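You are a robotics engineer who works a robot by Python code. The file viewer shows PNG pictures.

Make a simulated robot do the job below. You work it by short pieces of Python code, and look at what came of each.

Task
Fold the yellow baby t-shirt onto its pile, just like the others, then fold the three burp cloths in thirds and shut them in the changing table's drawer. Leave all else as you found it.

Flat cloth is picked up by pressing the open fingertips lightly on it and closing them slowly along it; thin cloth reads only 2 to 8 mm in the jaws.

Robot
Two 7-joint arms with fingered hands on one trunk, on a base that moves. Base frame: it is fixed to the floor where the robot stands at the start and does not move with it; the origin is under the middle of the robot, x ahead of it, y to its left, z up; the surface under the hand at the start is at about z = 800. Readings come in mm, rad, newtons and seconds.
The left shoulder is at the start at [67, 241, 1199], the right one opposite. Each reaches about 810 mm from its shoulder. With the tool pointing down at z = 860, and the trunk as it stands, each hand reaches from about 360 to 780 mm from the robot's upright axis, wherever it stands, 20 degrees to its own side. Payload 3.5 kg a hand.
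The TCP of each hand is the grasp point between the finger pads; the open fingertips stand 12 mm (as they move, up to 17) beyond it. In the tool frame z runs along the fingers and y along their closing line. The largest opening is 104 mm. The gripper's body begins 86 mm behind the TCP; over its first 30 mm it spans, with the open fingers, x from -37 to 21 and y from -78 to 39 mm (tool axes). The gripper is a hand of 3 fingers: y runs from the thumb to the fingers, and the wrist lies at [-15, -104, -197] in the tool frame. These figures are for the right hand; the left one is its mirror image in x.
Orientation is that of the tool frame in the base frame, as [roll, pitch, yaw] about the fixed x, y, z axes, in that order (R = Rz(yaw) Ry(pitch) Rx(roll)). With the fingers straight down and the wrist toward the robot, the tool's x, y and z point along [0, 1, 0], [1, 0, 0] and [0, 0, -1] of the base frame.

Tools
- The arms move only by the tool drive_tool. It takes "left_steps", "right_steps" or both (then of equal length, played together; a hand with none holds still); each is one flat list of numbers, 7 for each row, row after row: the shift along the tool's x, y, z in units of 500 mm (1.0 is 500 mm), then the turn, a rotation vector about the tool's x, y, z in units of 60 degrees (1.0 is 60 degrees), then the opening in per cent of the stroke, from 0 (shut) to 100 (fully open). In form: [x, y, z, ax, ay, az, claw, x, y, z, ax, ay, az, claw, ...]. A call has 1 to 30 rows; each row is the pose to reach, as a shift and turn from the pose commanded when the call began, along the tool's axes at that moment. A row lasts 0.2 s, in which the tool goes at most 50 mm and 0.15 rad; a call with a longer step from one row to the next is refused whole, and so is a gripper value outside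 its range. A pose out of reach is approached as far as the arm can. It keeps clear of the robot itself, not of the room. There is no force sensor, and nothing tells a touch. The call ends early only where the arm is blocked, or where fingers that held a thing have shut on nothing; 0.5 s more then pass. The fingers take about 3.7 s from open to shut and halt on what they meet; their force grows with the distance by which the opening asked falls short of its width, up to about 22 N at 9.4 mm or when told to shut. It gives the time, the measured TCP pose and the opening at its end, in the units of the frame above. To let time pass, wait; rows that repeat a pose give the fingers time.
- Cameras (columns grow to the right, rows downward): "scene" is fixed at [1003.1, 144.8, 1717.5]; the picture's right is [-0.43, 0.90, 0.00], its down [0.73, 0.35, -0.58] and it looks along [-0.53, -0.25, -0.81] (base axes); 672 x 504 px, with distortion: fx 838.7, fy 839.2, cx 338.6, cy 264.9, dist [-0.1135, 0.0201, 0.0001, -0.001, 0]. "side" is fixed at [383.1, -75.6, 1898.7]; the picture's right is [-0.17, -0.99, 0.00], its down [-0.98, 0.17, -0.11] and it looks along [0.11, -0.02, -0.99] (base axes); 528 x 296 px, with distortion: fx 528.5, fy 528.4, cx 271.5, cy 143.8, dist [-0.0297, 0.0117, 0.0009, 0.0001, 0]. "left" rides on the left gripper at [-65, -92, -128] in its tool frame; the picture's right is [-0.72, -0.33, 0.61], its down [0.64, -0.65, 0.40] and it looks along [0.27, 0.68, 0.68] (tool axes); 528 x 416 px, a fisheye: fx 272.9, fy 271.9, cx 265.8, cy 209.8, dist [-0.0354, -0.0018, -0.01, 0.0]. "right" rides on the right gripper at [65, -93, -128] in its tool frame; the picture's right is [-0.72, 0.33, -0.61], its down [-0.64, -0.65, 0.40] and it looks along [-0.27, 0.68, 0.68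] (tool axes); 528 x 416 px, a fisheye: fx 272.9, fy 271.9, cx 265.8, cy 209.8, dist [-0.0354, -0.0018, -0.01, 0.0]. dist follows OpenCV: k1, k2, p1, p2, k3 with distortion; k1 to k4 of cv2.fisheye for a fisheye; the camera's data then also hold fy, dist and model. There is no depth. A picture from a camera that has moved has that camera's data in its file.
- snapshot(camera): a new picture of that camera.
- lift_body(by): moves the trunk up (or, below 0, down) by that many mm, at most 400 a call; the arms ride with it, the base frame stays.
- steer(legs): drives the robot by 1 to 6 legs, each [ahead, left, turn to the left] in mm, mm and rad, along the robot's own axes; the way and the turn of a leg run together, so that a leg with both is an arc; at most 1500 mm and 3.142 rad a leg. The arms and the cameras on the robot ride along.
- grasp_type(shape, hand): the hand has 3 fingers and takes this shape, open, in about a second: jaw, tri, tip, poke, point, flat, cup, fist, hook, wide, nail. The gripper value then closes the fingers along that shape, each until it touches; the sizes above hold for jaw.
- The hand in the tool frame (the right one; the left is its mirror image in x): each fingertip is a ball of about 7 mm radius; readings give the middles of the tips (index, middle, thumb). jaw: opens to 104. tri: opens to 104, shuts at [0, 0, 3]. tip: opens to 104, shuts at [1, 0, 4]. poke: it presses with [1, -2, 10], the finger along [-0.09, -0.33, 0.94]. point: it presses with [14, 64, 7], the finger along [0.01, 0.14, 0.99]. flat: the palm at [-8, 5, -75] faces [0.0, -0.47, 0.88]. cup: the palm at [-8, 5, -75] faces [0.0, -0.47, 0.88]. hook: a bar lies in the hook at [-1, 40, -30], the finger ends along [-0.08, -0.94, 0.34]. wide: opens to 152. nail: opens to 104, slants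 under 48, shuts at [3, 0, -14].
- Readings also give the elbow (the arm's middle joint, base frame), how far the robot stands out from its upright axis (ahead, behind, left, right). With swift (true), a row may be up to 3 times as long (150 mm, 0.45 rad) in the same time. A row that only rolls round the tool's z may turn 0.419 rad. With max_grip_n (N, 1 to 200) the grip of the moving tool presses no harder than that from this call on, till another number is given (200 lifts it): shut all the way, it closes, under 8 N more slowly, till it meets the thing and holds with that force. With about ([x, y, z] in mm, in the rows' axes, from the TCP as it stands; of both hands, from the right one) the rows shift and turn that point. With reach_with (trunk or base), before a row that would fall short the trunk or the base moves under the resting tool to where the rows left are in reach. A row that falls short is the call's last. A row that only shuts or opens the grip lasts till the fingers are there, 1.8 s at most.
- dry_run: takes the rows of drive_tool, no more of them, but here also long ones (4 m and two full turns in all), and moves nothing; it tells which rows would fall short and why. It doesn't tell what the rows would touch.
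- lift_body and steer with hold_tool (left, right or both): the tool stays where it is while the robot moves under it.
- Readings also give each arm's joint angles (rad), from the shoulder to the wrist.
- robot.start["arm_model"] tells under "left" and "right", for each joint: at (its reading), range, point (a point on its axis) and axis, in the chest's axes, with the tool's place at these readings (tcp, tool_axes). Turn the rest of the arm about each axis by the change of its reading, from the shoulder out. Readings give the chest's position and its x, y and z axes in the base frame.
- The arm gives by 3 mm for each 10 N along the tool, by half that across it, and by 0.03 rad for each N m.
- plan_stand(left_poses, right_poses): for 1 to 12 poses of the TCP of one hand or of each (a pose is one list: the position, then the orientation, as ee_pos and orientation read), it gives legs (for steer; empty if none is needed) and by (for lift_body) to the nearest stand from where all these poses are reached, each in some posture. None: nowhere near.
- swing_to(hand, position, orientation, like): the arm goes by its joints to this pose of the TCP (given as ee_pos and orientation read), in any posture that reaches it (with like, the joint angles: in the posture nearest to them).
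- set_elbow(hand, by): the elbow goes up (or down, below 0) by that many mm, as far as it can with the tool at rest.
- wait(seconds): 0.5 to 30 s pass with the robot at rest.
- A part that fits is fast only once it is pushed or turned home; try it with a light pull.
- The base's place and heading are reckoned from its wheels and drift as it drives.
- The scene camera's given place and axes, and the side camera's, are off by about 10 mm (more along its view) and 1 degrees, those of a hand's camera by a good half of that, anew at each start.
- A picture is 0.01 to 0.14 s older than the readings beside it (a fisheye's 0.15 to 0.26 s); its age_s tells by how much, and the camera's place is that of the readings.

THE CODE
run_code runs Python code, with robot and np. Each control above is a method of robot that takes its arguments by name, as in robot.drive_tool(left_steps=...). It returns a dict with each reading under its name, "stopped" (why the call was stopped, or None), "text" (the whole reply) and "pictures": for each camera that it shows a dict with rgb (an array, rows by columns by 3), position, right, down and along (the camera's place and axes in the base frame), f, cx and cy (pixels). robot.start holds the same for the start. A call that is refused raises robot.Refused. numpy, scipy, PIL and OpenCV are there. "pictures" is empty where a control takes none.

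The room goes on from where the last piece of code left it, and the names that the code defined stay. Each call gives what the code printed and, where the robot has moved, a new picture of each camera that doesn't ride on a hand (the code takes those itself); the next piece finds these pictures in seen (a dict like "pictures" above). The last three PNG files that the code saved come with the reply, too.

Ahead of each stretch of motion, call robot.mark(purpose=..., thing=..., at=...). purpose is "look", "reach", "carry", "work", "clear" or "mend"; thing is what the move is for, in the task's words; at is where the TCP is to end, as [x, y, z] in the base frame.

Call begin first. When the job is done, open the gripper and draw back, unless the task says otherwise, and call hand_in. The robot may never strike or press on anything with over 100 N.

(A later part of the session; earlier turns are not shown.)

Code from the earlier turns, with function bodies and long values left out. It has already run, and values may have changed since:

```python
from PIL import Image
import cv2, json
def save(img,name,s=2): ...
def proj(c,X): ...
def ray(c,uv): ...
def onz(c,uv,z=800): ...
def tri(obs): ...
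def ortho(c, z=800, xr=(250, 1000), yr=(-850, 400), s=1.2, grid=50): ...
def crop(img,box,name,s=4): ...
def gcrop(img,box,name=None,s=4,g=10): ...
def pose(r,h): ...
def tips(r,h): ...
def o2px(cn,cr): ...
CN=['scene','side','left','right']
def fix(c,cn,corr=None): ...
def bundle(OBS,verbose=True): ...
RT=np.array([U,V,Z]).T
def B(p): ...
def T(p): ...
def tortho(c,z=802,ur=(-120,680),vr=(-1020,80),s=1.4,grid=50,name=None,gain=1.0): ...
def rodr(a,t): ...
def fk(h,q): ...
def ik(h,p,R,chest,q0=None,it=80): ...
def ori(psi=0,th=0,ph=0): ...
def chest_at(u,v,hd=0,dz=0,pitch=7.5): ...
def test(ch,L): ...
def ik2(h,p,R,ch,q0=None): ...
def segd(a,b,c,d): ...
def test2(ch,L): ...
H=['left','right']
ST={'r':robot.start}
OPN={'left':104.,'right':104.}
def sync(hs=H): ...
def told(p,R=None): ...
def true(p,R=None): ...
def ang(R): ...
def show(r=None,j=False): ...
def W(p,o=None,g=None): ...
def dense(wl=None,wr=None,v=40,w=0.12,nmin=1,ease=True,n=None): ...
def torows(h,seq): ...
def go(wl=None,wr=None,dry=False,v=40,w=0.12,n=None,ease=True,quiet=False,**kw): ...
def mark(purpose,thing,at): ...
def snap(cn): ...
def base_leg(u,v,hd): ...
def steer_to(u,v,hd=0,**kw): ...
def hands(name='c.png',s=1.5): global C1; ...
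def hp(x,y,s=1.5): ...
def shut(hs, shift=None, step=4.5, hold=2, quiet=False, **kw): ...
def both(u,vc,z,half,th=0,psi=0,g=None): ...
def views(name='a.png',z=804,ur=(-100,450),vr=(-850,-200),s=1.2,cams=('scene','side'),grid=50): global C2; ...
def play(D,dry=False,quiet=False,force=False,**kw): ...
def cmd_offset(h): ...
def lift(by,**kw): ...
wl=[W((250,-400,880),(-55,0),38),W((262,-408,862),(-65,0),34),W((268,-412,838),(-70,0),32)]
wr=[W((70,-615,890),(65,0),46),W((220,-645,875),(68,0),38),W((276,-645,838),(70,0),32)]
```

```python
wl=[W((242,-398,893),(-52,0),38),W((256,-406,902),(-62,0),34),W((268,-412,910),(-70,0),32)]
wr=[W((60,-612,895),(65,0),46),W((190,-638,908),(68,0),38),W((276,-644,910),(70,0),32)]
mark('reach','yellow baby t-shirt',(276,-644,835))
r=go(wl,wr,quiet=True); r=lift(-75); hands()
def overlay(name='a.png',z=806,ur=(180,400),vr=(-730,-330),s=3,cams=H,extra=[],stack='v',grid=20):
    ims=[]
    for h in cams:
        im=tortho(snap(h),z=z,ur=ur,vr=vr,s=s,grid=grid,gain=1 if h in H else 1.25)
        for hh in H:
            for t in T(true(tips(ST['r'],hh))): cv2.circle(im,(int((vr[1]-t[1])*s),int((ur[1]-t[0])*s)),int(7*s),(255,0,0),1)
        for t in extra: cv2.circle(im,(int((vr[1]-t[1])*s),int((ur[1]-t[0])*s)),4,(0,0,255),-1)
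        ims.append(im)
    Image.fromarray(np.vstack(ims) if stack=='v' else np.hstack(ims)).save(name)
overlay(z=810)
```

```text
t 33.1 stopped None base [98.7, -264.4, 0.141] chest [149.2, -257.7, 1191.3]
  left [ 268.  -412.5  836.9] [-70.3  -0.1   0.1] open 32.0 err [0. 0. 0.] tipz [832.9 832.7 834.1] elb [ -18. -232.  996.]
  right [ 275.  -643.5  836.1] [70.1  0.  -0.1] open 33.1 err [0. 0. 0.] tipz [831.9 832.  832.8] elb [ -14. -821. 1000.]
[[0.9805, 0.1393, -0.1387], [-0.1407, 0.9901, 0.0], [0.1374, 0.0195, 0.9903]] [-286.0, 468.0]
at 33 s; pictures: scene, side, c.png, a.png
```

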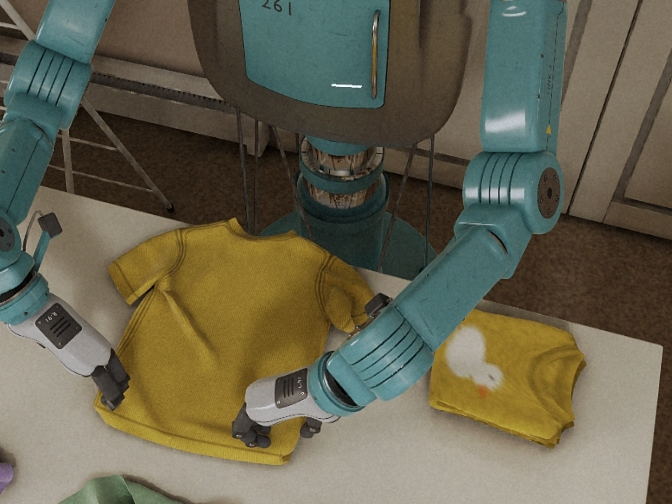

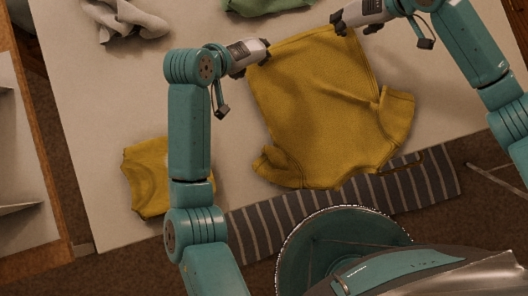

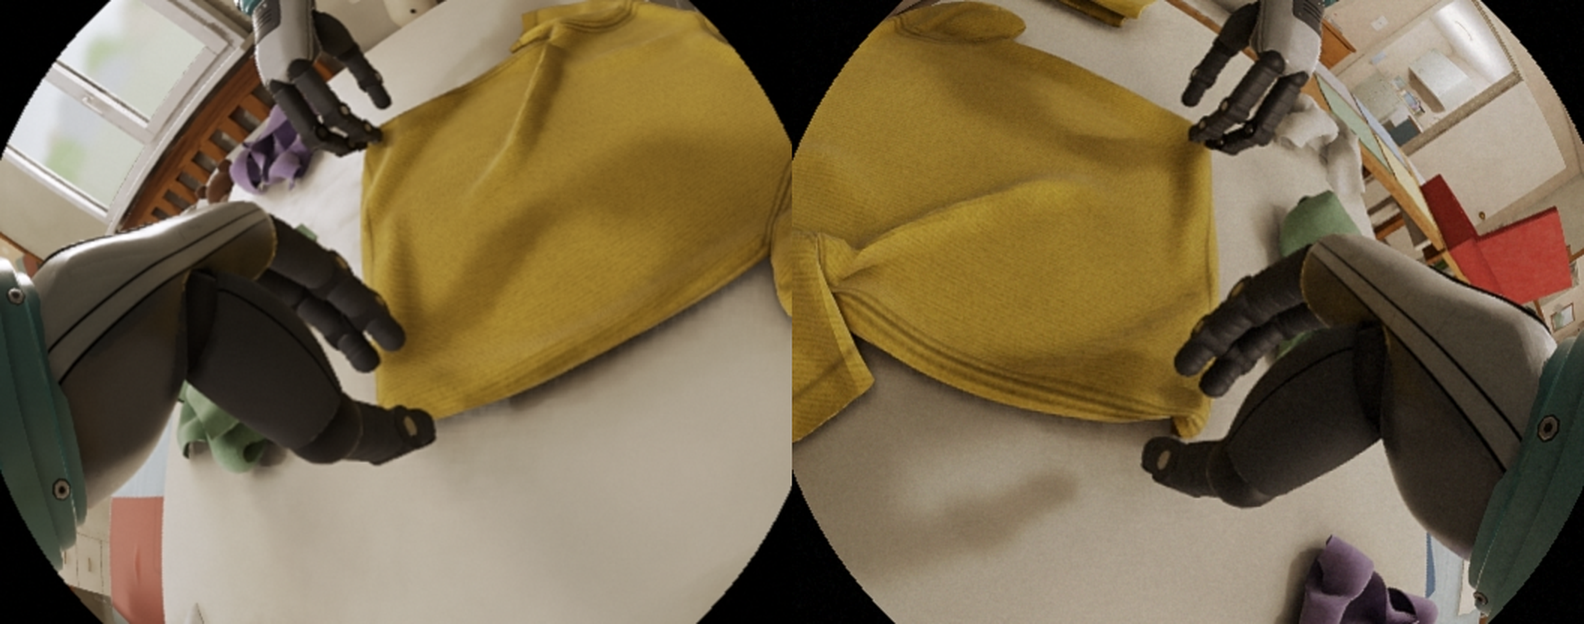

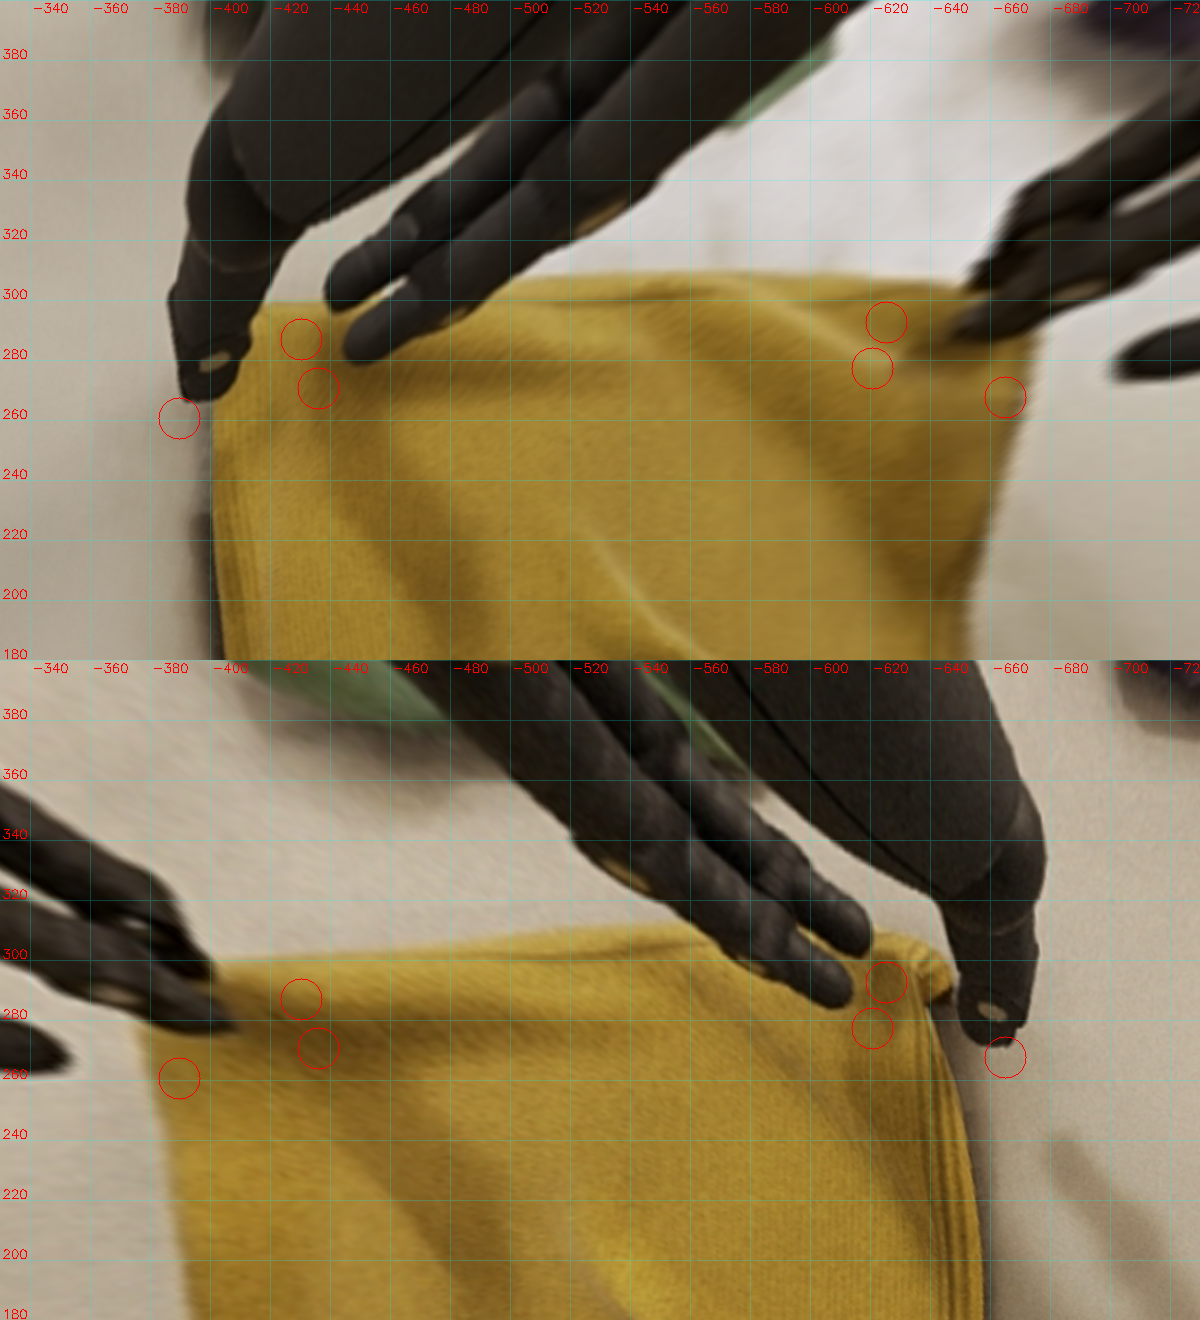

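```python
r=go([W((252,-416,824),(-72,2)),W((251,-416,811),(-72,3))],[W((254,-637,824),(72,2)),W((253,-637,811),(72,3))],v=[15,8])
r=shut(H); hands(); crop(seen['scene']['rgb'] if False else snap('scene')['rgb'],(60,190,420,500),'b.png',4)
```

```text
t 34.4 stopped None base [98.7, -264.4, 0.141] chest [148.7, -257.7, 1191.6]
  left [ 251.  -416.6  813.6] [-71.6   3.1   0.2] open 32.2 err [-0.  -0.6  2.6] tipz [810.8 810.7 809.5] elb [ -39. -226.  977.]
  right [ 253.6 -637.4  812.9] [71.7  2.6  0.1] open 33.8 err [ 0.6 -0.4  1.9] tipz [809.7 809.8 808.6] elb [ -34. -827.  979.]
t 37.0 stopped None base [98.7, -264.4, 0.141] chest [149.4, -257.7, 1191.3]
  left [ 251.  -417.8  811.9] [-71.6   3.3   0.1] open 9.4 err [ 0.  -1.8  0.9] tipz [809.8 809.2 810.7] elb [ -39. -227.  976.]
  right [ 253.3 -636.   811.4] [71.9  3.2  0.2] open 9.2 err [0.3 1.  0.4] tipz [809.1 809.5 811.4] elb [ -35. -827.  978.]
at 37 s; pictures: scene, side, c.png, b.png
```

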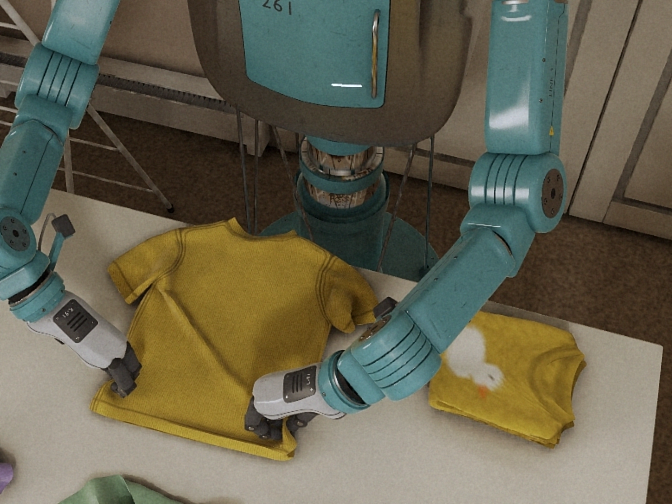

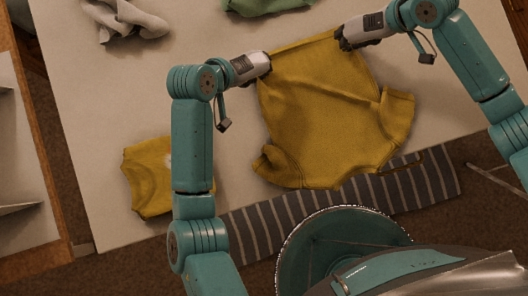

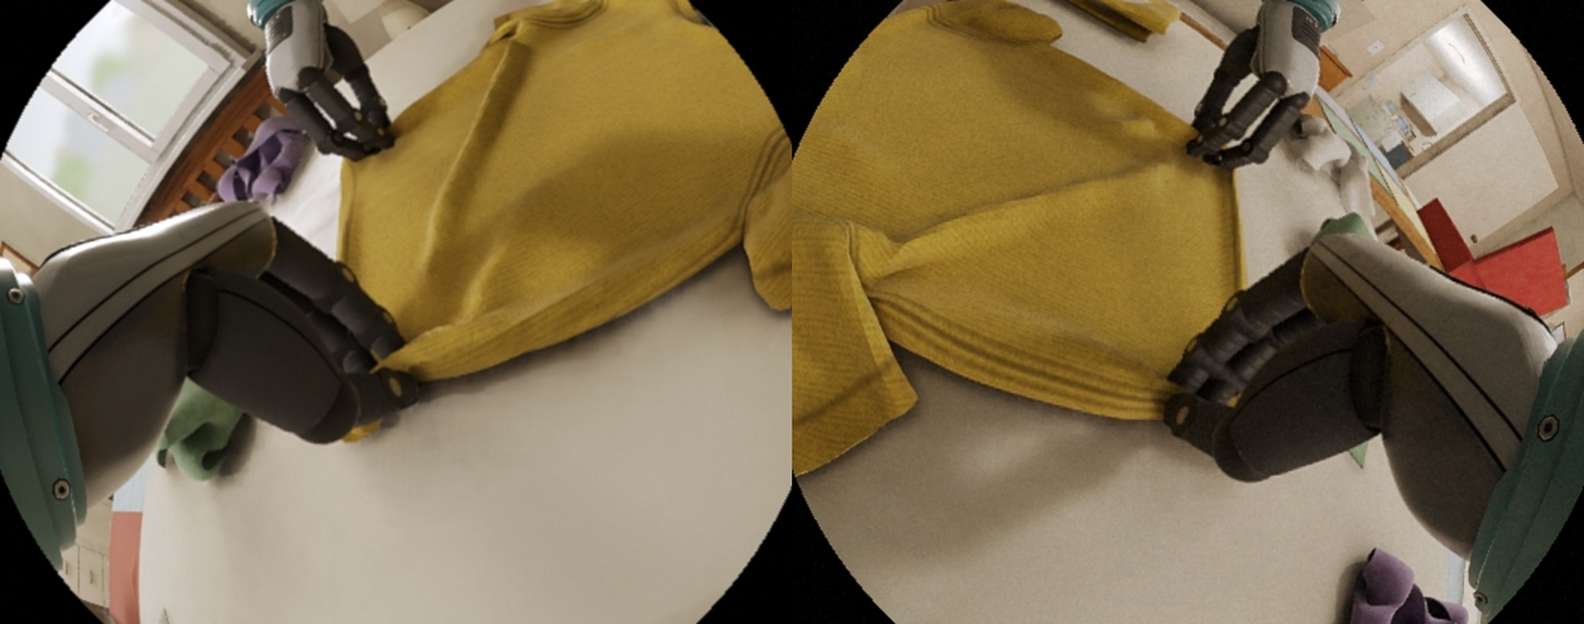

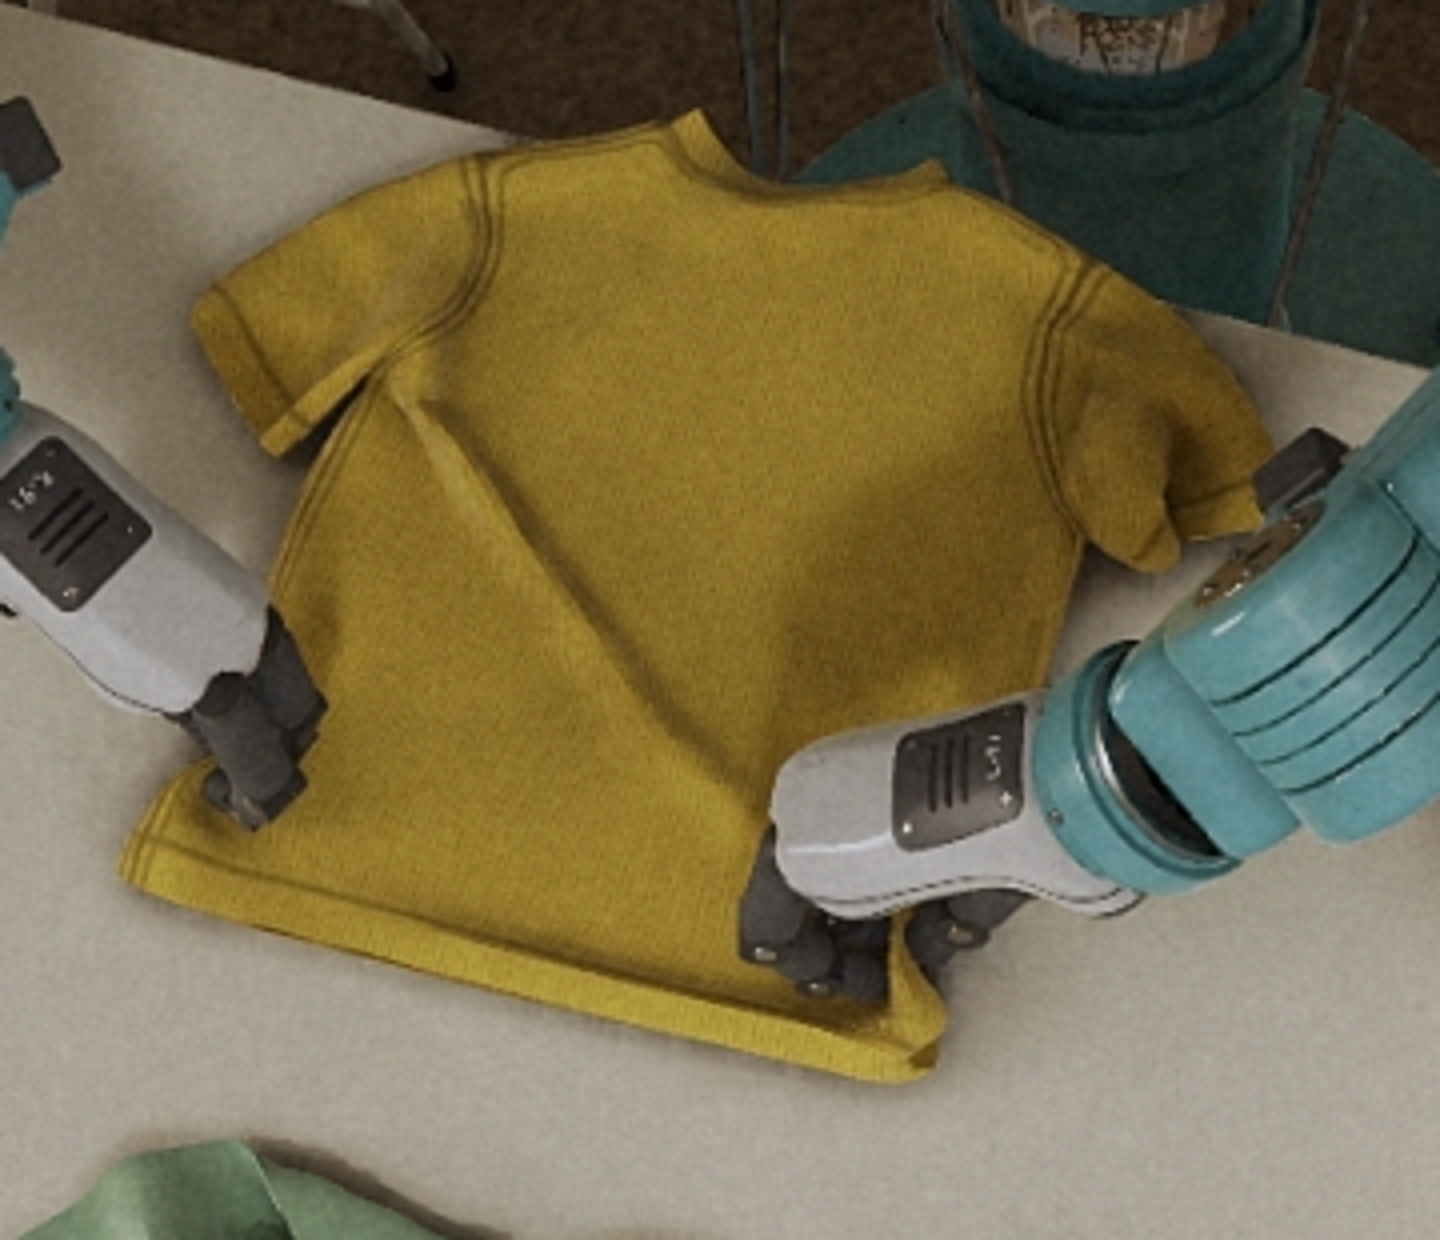

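```python
mark('work','yellow baby t-shirt',(260,-656,815))
r=go([W((249,-424,845),(-72,3)),W((250,-432,865),(-72,3)),W((259,-438,840),(-72,3)),W((262,-438,815),(-72,3))],
     [W((251,-642,845),(72,3)),W((251,-650,865),(72,3)),W((259,-656,840),(72,3)),W((261,-656,815),(72,3))],v=14)
hands(); views(z=806); crop(C2['scene']['rgb'],(60,190,420,500),'b.png',4)
```

```text
t 40.0 stopped None base [98.7, -264.4, 0.141] chest [149.9, -257.6, 1191.3]
  left [ 262.2 -438.4  813.7] [-71.7   3.1   0. ] open 6.0 err [ 0.2 -0.4 -1.3] tipz [810.1 810.7 812.2] elb [ -27. -243.  985.]
  right [ 261.4 -656.1  813.6] [71.8  2.9  0.2] open 3.5 err [ 0.4 -0.1 -1.4] tipz [810.2 812.6 813.9] elb [ -31. -834.  984.]
at 40 s; pictures: scene, side, c.png, a.png, b.png
```

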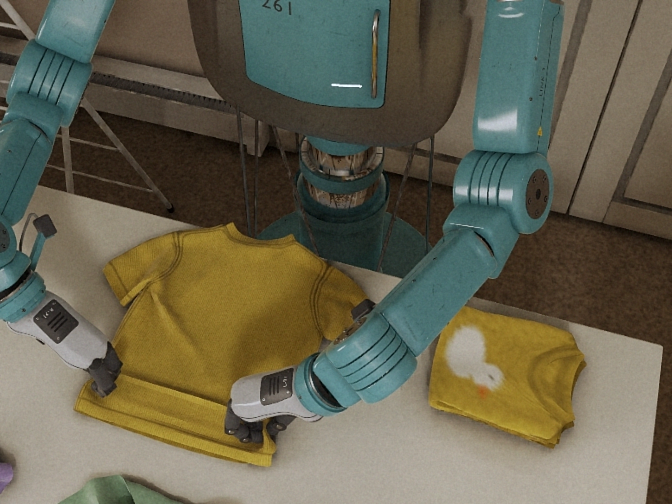

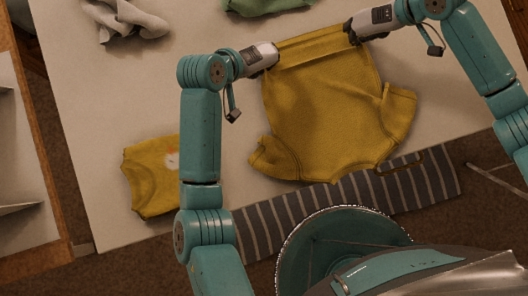

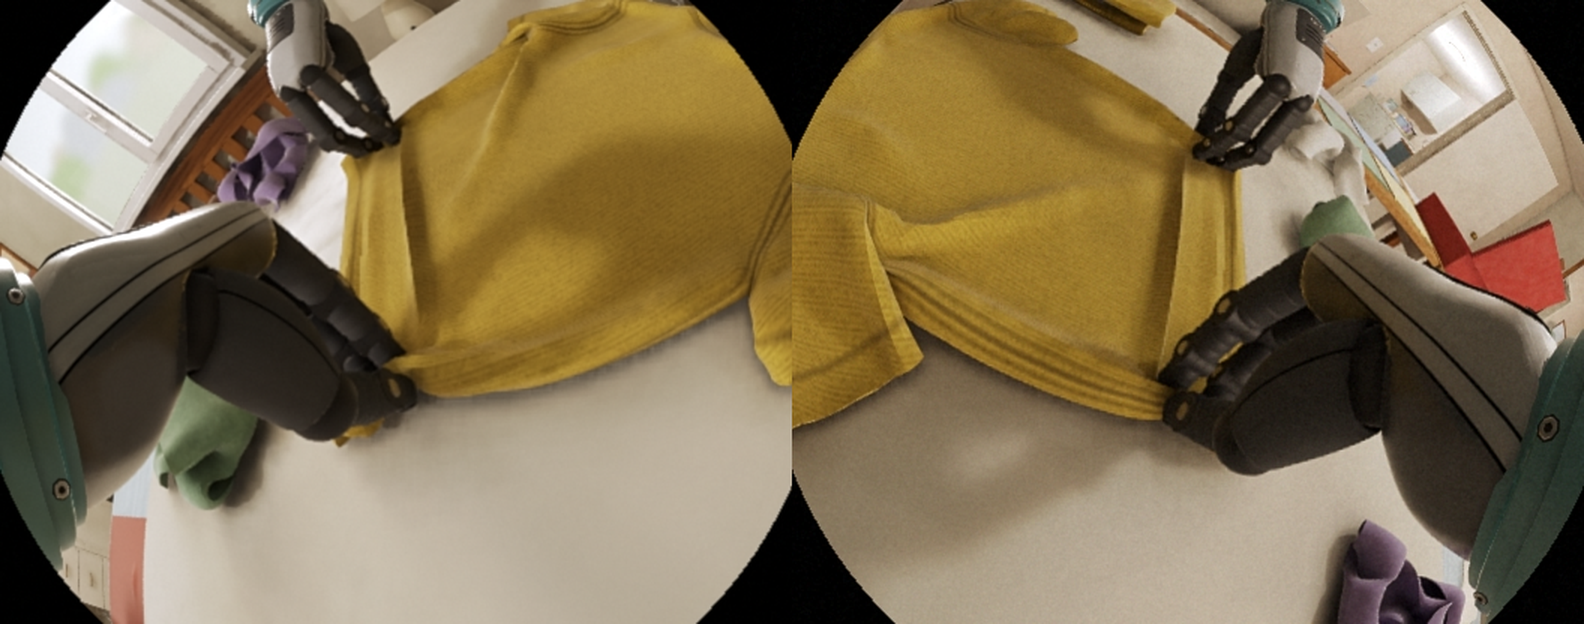

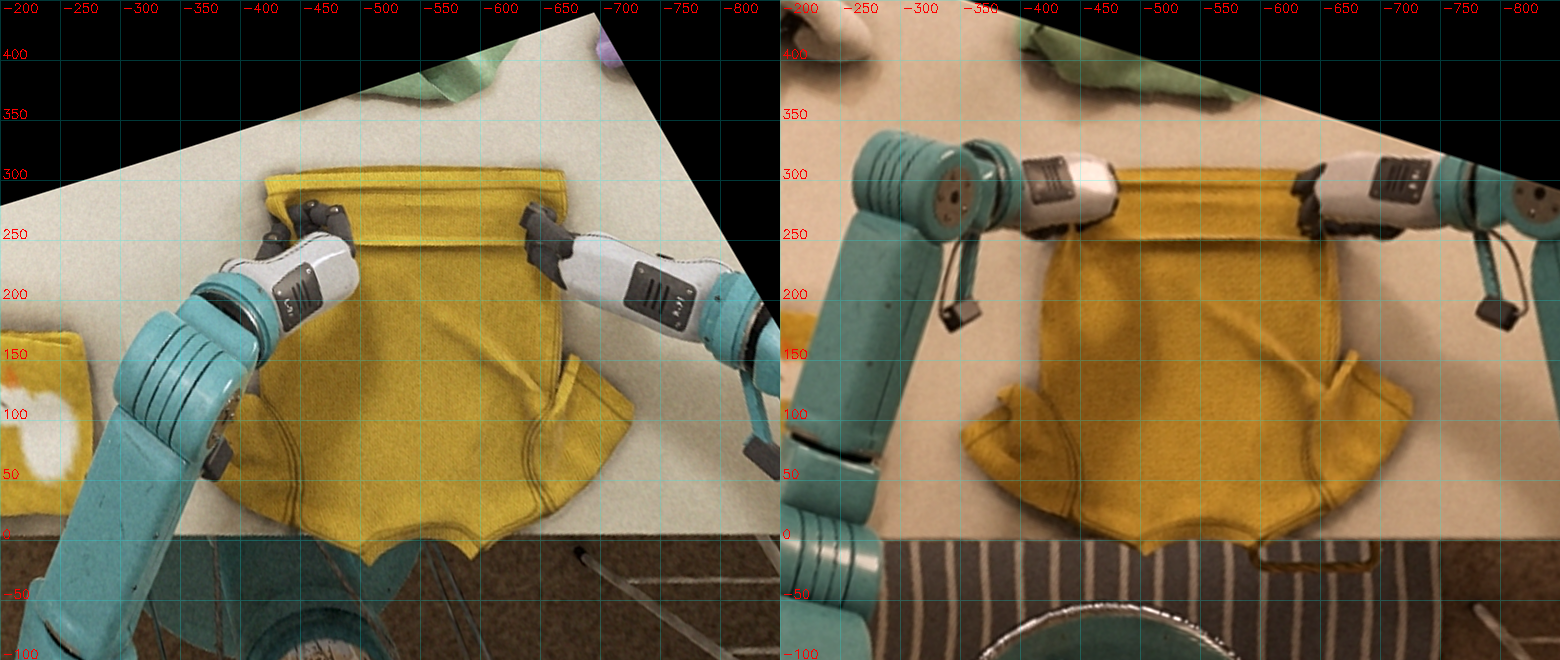

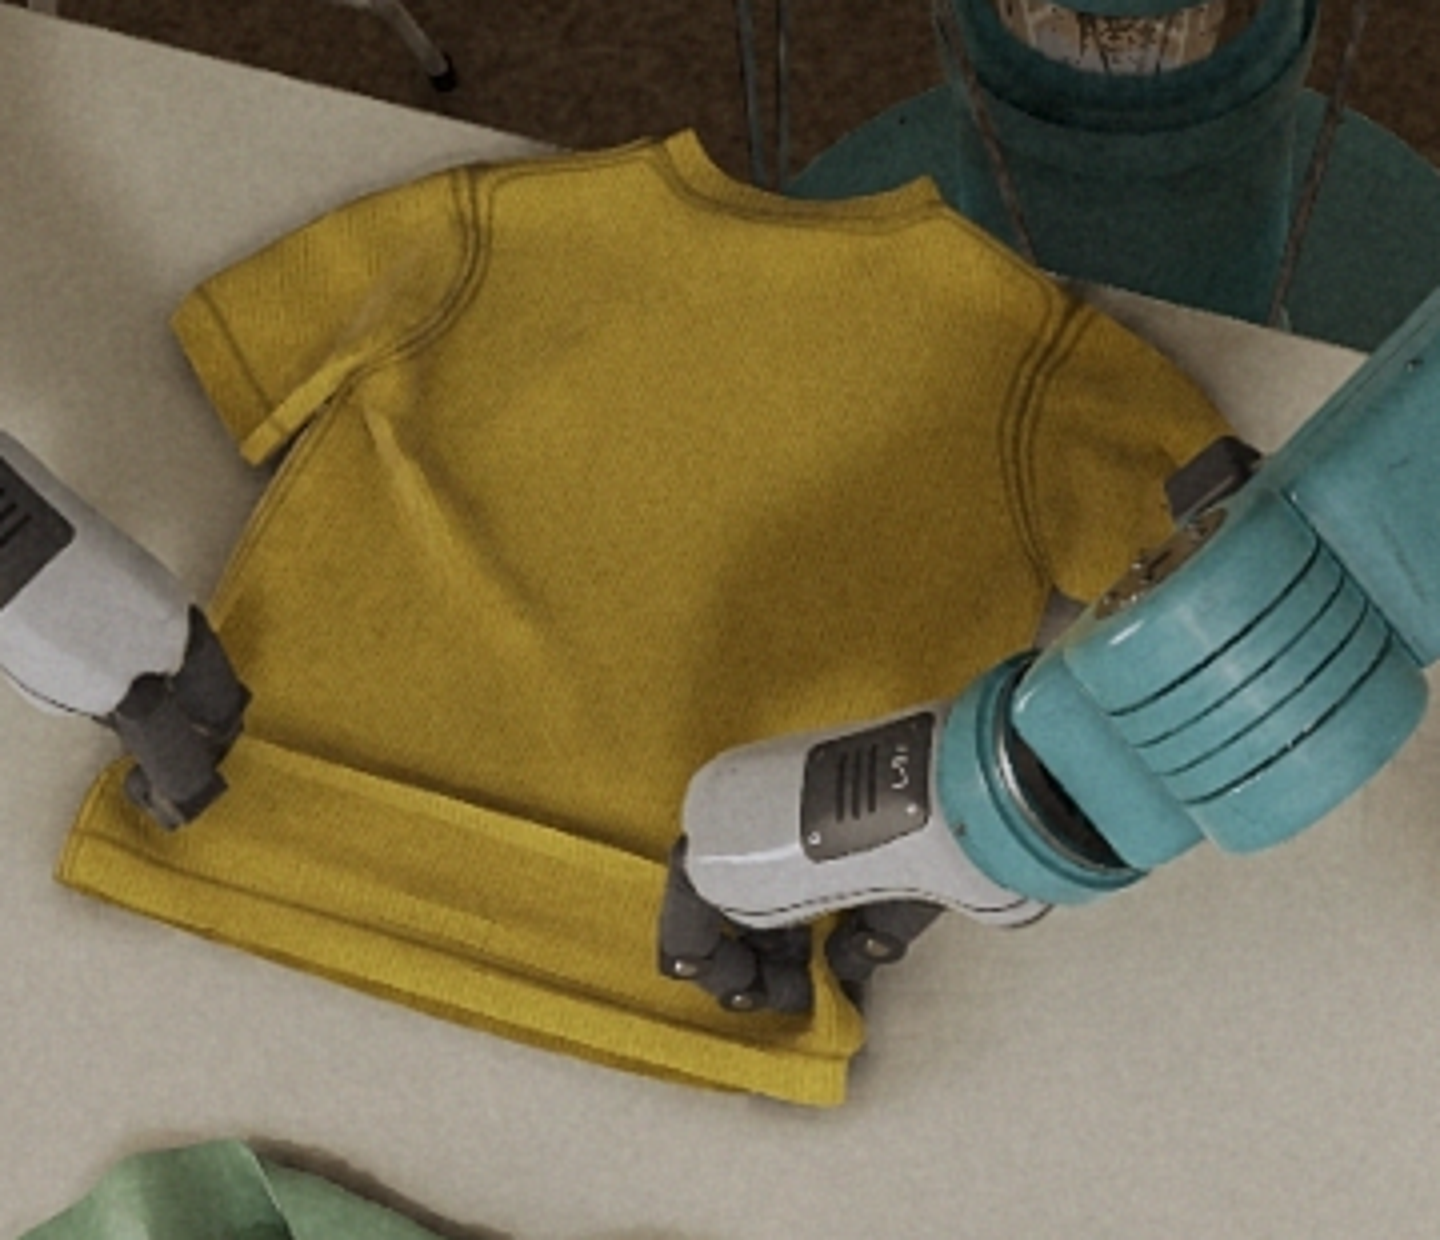

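```python
show(); print([np.round(cmd_offset(h)@RT,1) for h in H], OPN)
overlay(z=808,ur=(-40,340),vr=(-780,-320),s=1.7,cams=('scene','side'),stack='h')
crop(snap('side')['rgb'],(230,10,440,200),'b.png',6)
```

```text
t 40.0 stopped None base [98.7, -264.4, 0.141] chest [149.9, -257.6, 1191.3]
  left [ 262.2 -438.4  813.7] [-71.7   3.1   0. ] open 6.0 err [ 0.2 -0.4 -1.3] tipz [810.1 810.7 812.2] elb [ -27. -243.  985.]
  right [ 261.4 -656.1  813.6] [71.8  2.9  0.2] open 3.5 err [ 0.4 -0.1 -1.4] tipz [810.2 812.6 813.9] elb [ -31. -834.  984.]
[array([-0.4,  0.3,  0. ]), array([ 0.2,  0.5, -0.6])] {'left': np.float64(0.0), 'right': np.float64(0.0)}
at 40 s; pictures: scene, side, a.png, b.png
```

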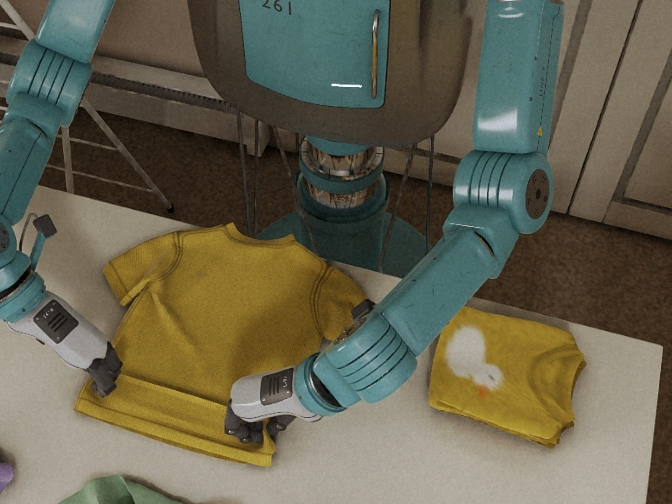

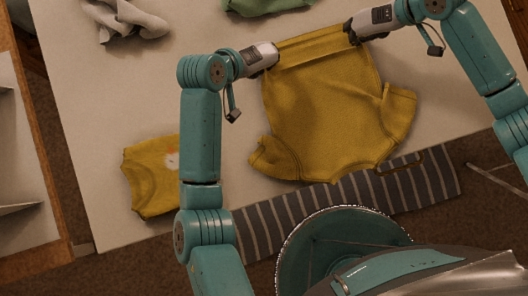

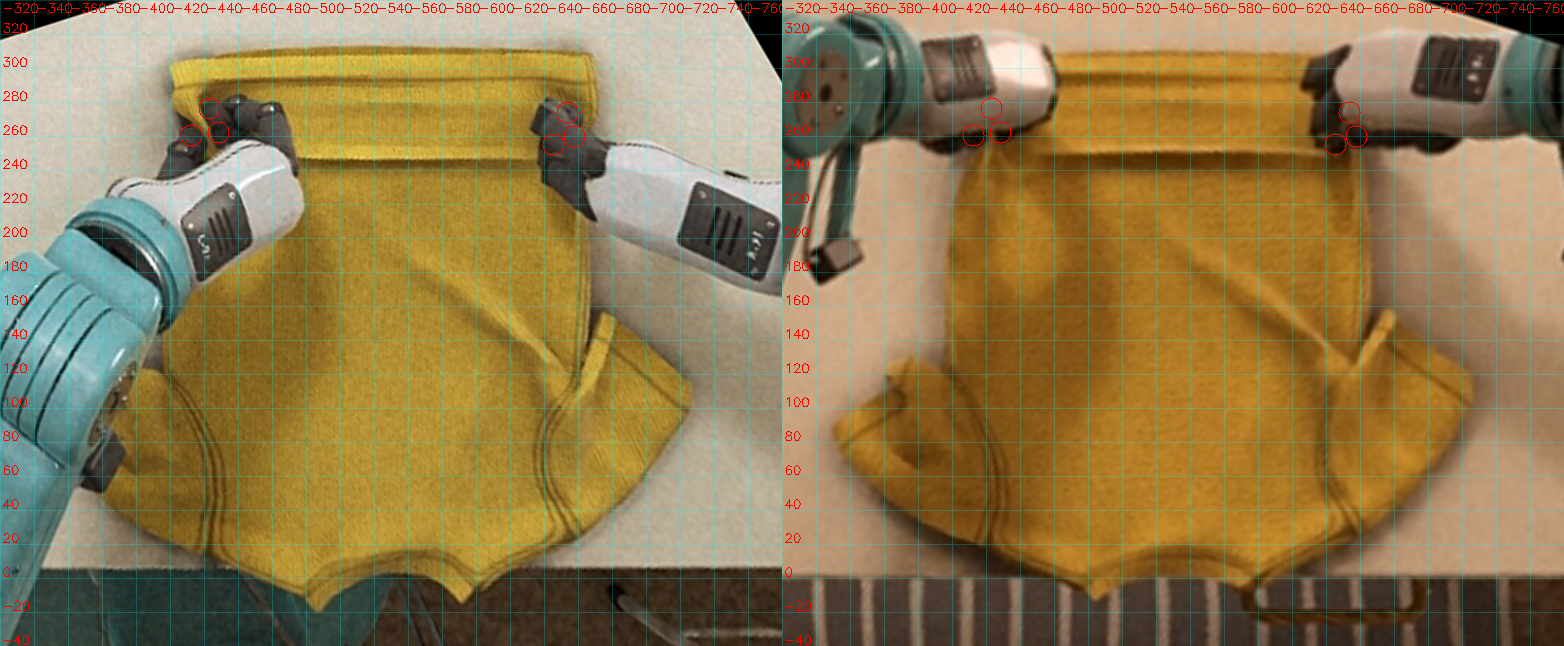

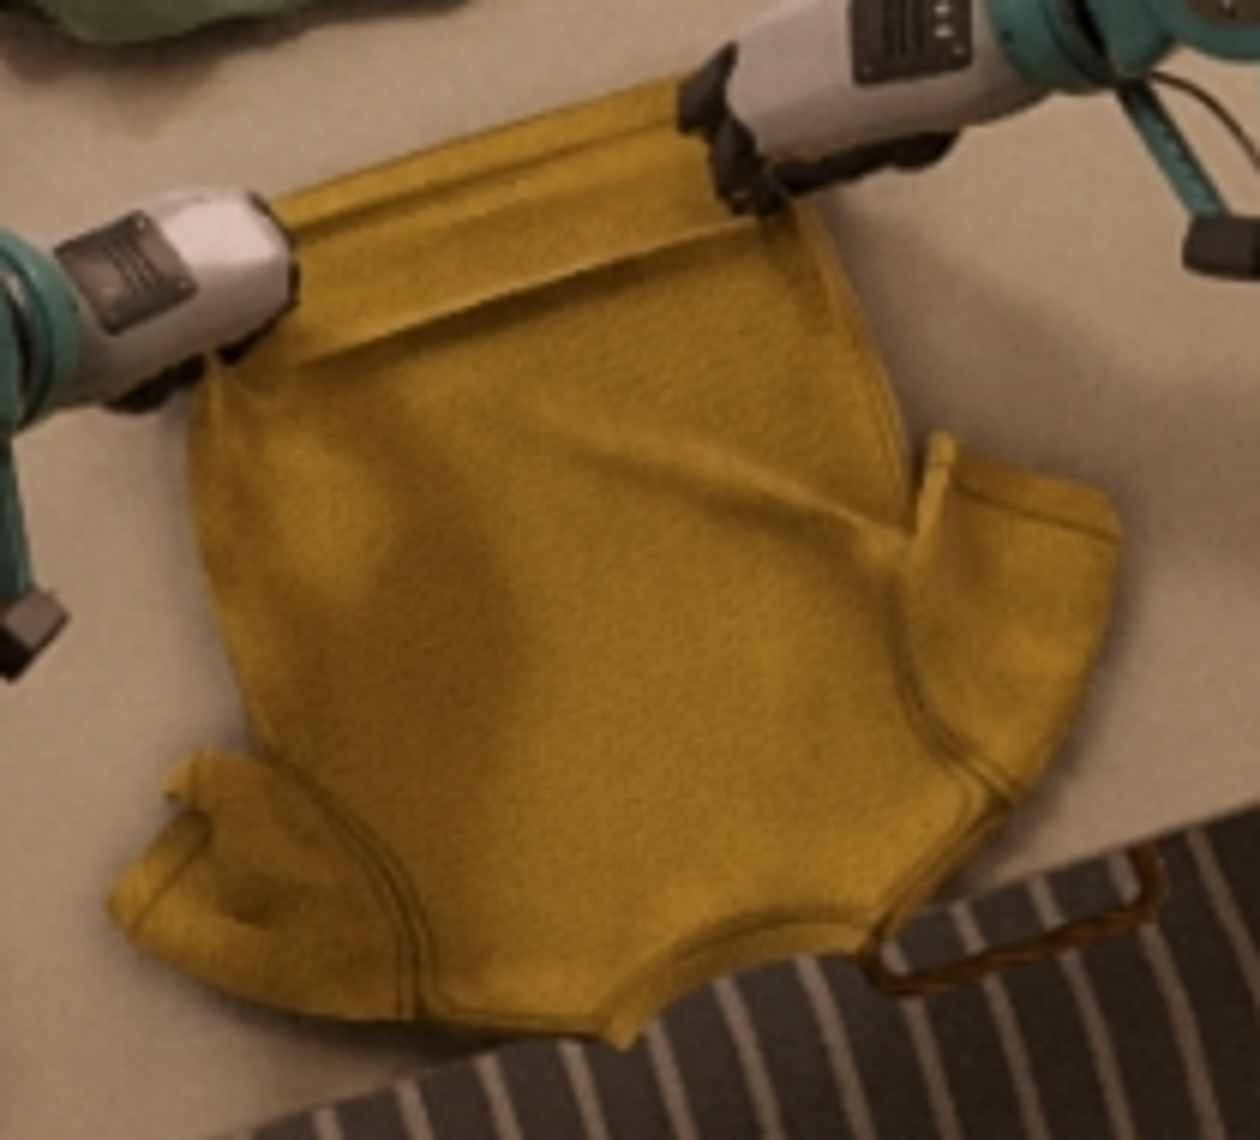

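```python
wl=[W((261,-433,815),(-72,3),20),W((259,-425,815),(-72,3),34),W((250,-425,850),(-68,2),34),W((170,-540,885),(-52,0),32),W((118,-680,865),(-43,0),30),W((113,-703,836),(-41,0),30)]
go(wl,None,dry=True)
mark('reach','yellow baby t-shirt',(113,-703,812))
r=go(wl,None,v=[8,8,20,40,40,25])
hands(); overlay(z=808,ur=(20,240),vr=(-800,-580),s=3.4,cams=('left','right'),stack='h')
```

```text
17 rows: every row is in reach
t 44.1 stopped None base [98.7, -264.4, 0.141] chest [149.6, -257.5, 1192.3]
  left [ 113.4 -702.6  835.7] [-40.8  -0.1  -0. ] open 30.4 err [ 0.4  0.4 -0.3] tipz [831.9 831.7 832.7] elb [ -20. -353. 1001.]
  right [ 261.4 -656.3  813.9] [71.8  2.9  0.2] open 3.5 err [ 0.4 -0.3 -1.1] tipz [810.5 812.9 814.2] elb [ -31. -834.  985.]
at 44 s; pictures: scene, side, c.png, a.png
```

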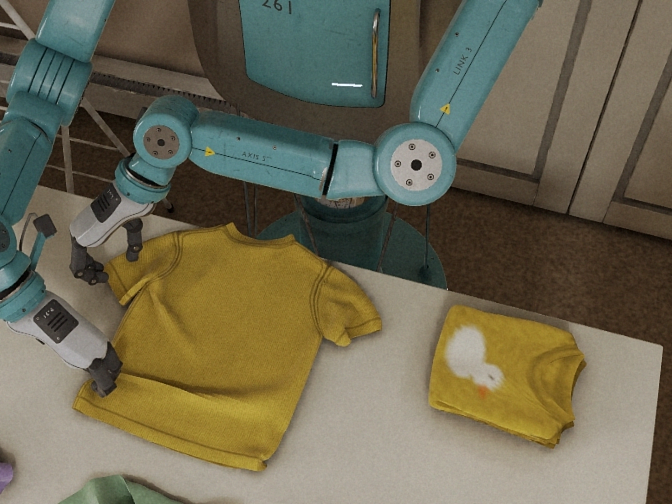

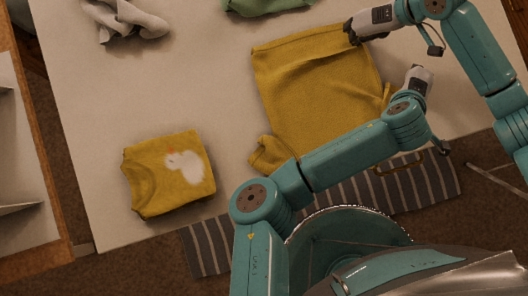

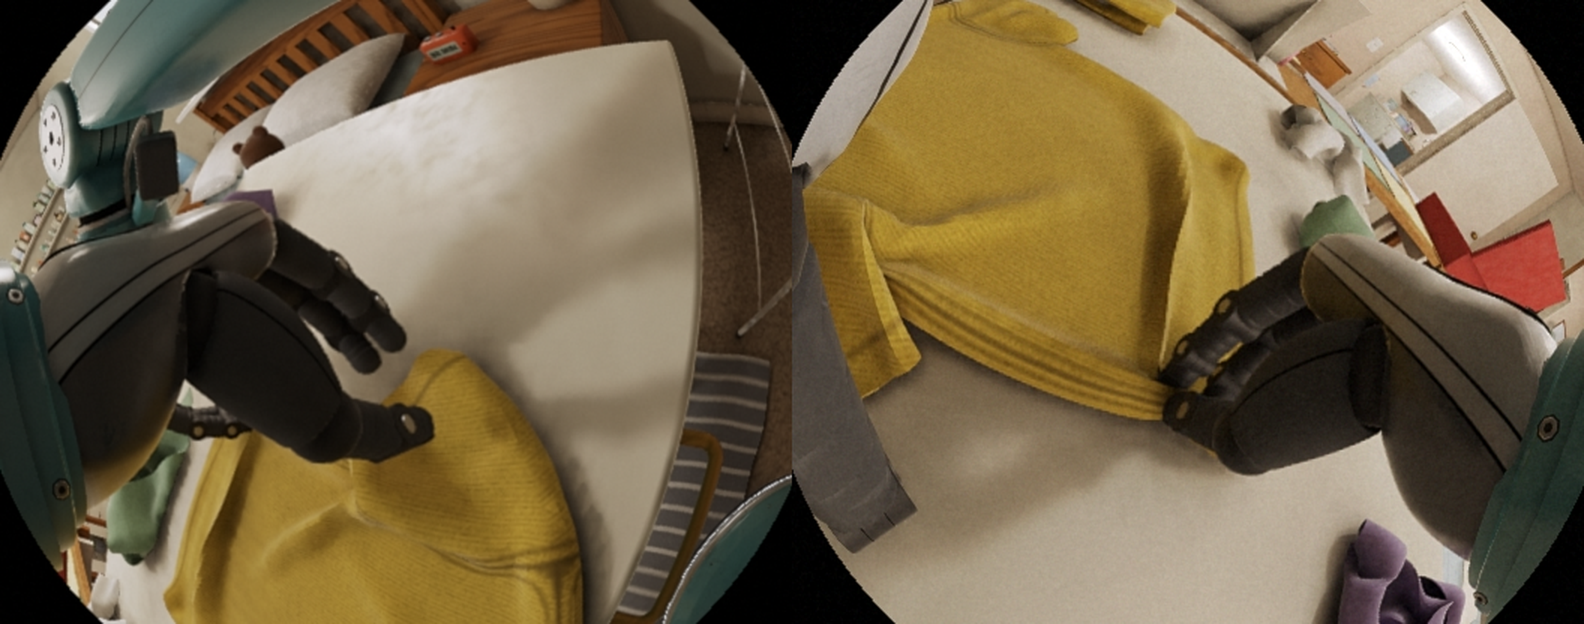

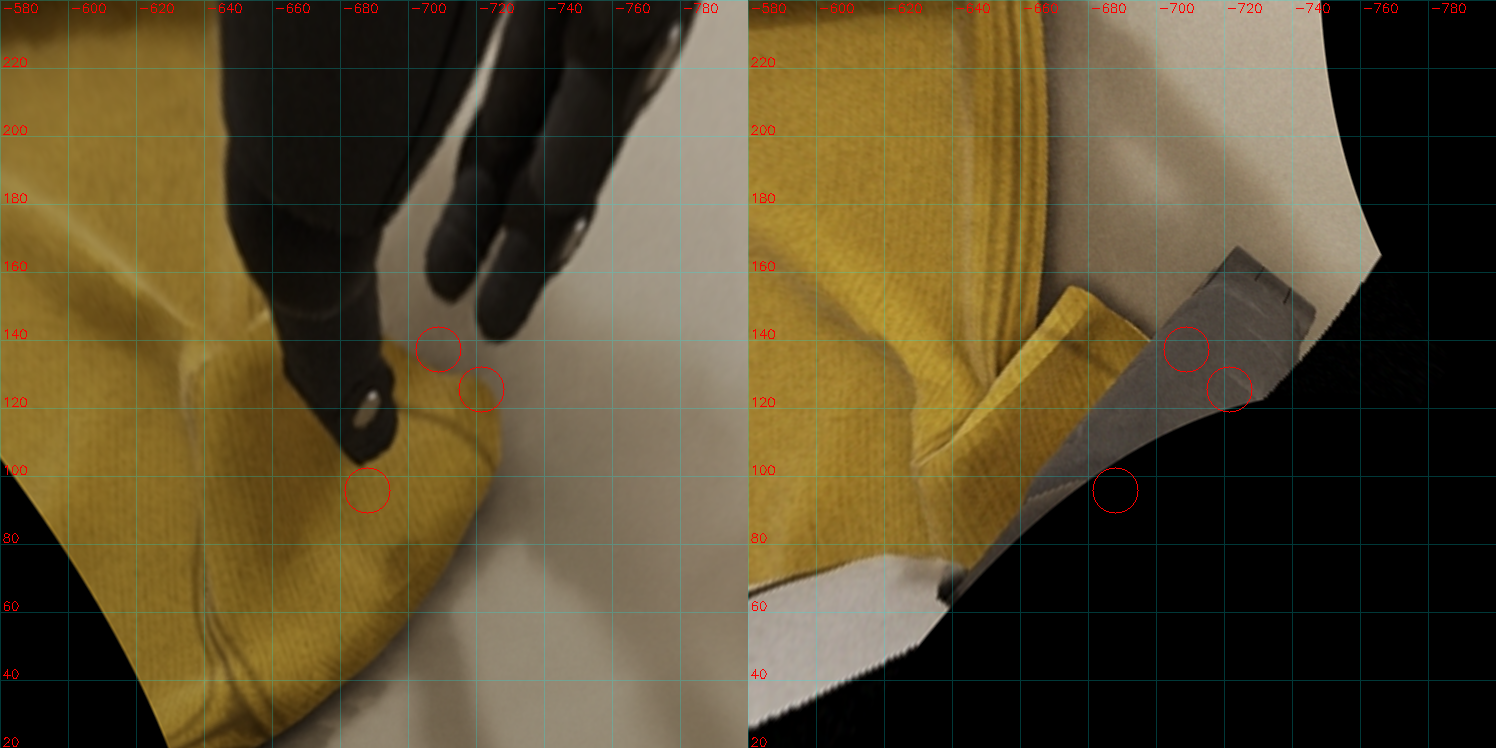

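```python
r=go([W((113,-703,822),(-41,-1)),W((113,-703,812),(-41,-1))],None,v=[14,8])
r=shut(['left']); hands(); crop(snap('scene')['rgb'],(40,170,420,500),'b.png',4)
```

```text
t 45.3 stopped None base [98.7, -264.4, 0.141] chest [149.1, -257.5, 1192.6]
  left [ 113.4 -703.2  812.8] [-40.8  -0.8  -0.2] open 30.4 err [ 0.4 -0.2  0.8] tipz [808.7 808.5 810.1] elb [  -9. -350. 1014.]
  right [ 261.  -656.1  813.8] [71.8  2.9  0.2] open 3.5 err [ 0.  -0.1 -1.2] tipz [810.4 812.8 814.1] elb [ -31. -834.  986.]
t 47.4 stopped None base [98.7, -264.4, 0.141] chest [149.6, -257.6, 1192.4]
  left [ 113.4 -703.   811.6] [-40.8  -0.9  -0.2] open 7.4 err [ 0.4 -0.  -0.4] tipz [808.3 809.2 811.2] elb [  -9. -350. 1014.]
  right [ 261.3 -656.2  813.6] [71.8  2.9  0.2] open 3.5 err [ 0.3 -0.2 -1.4] tipz [810.2 812.6 813.9] elb [ -31. -834.  986.]
at 47 s; pictures: scene, side, c.png, b.png
```

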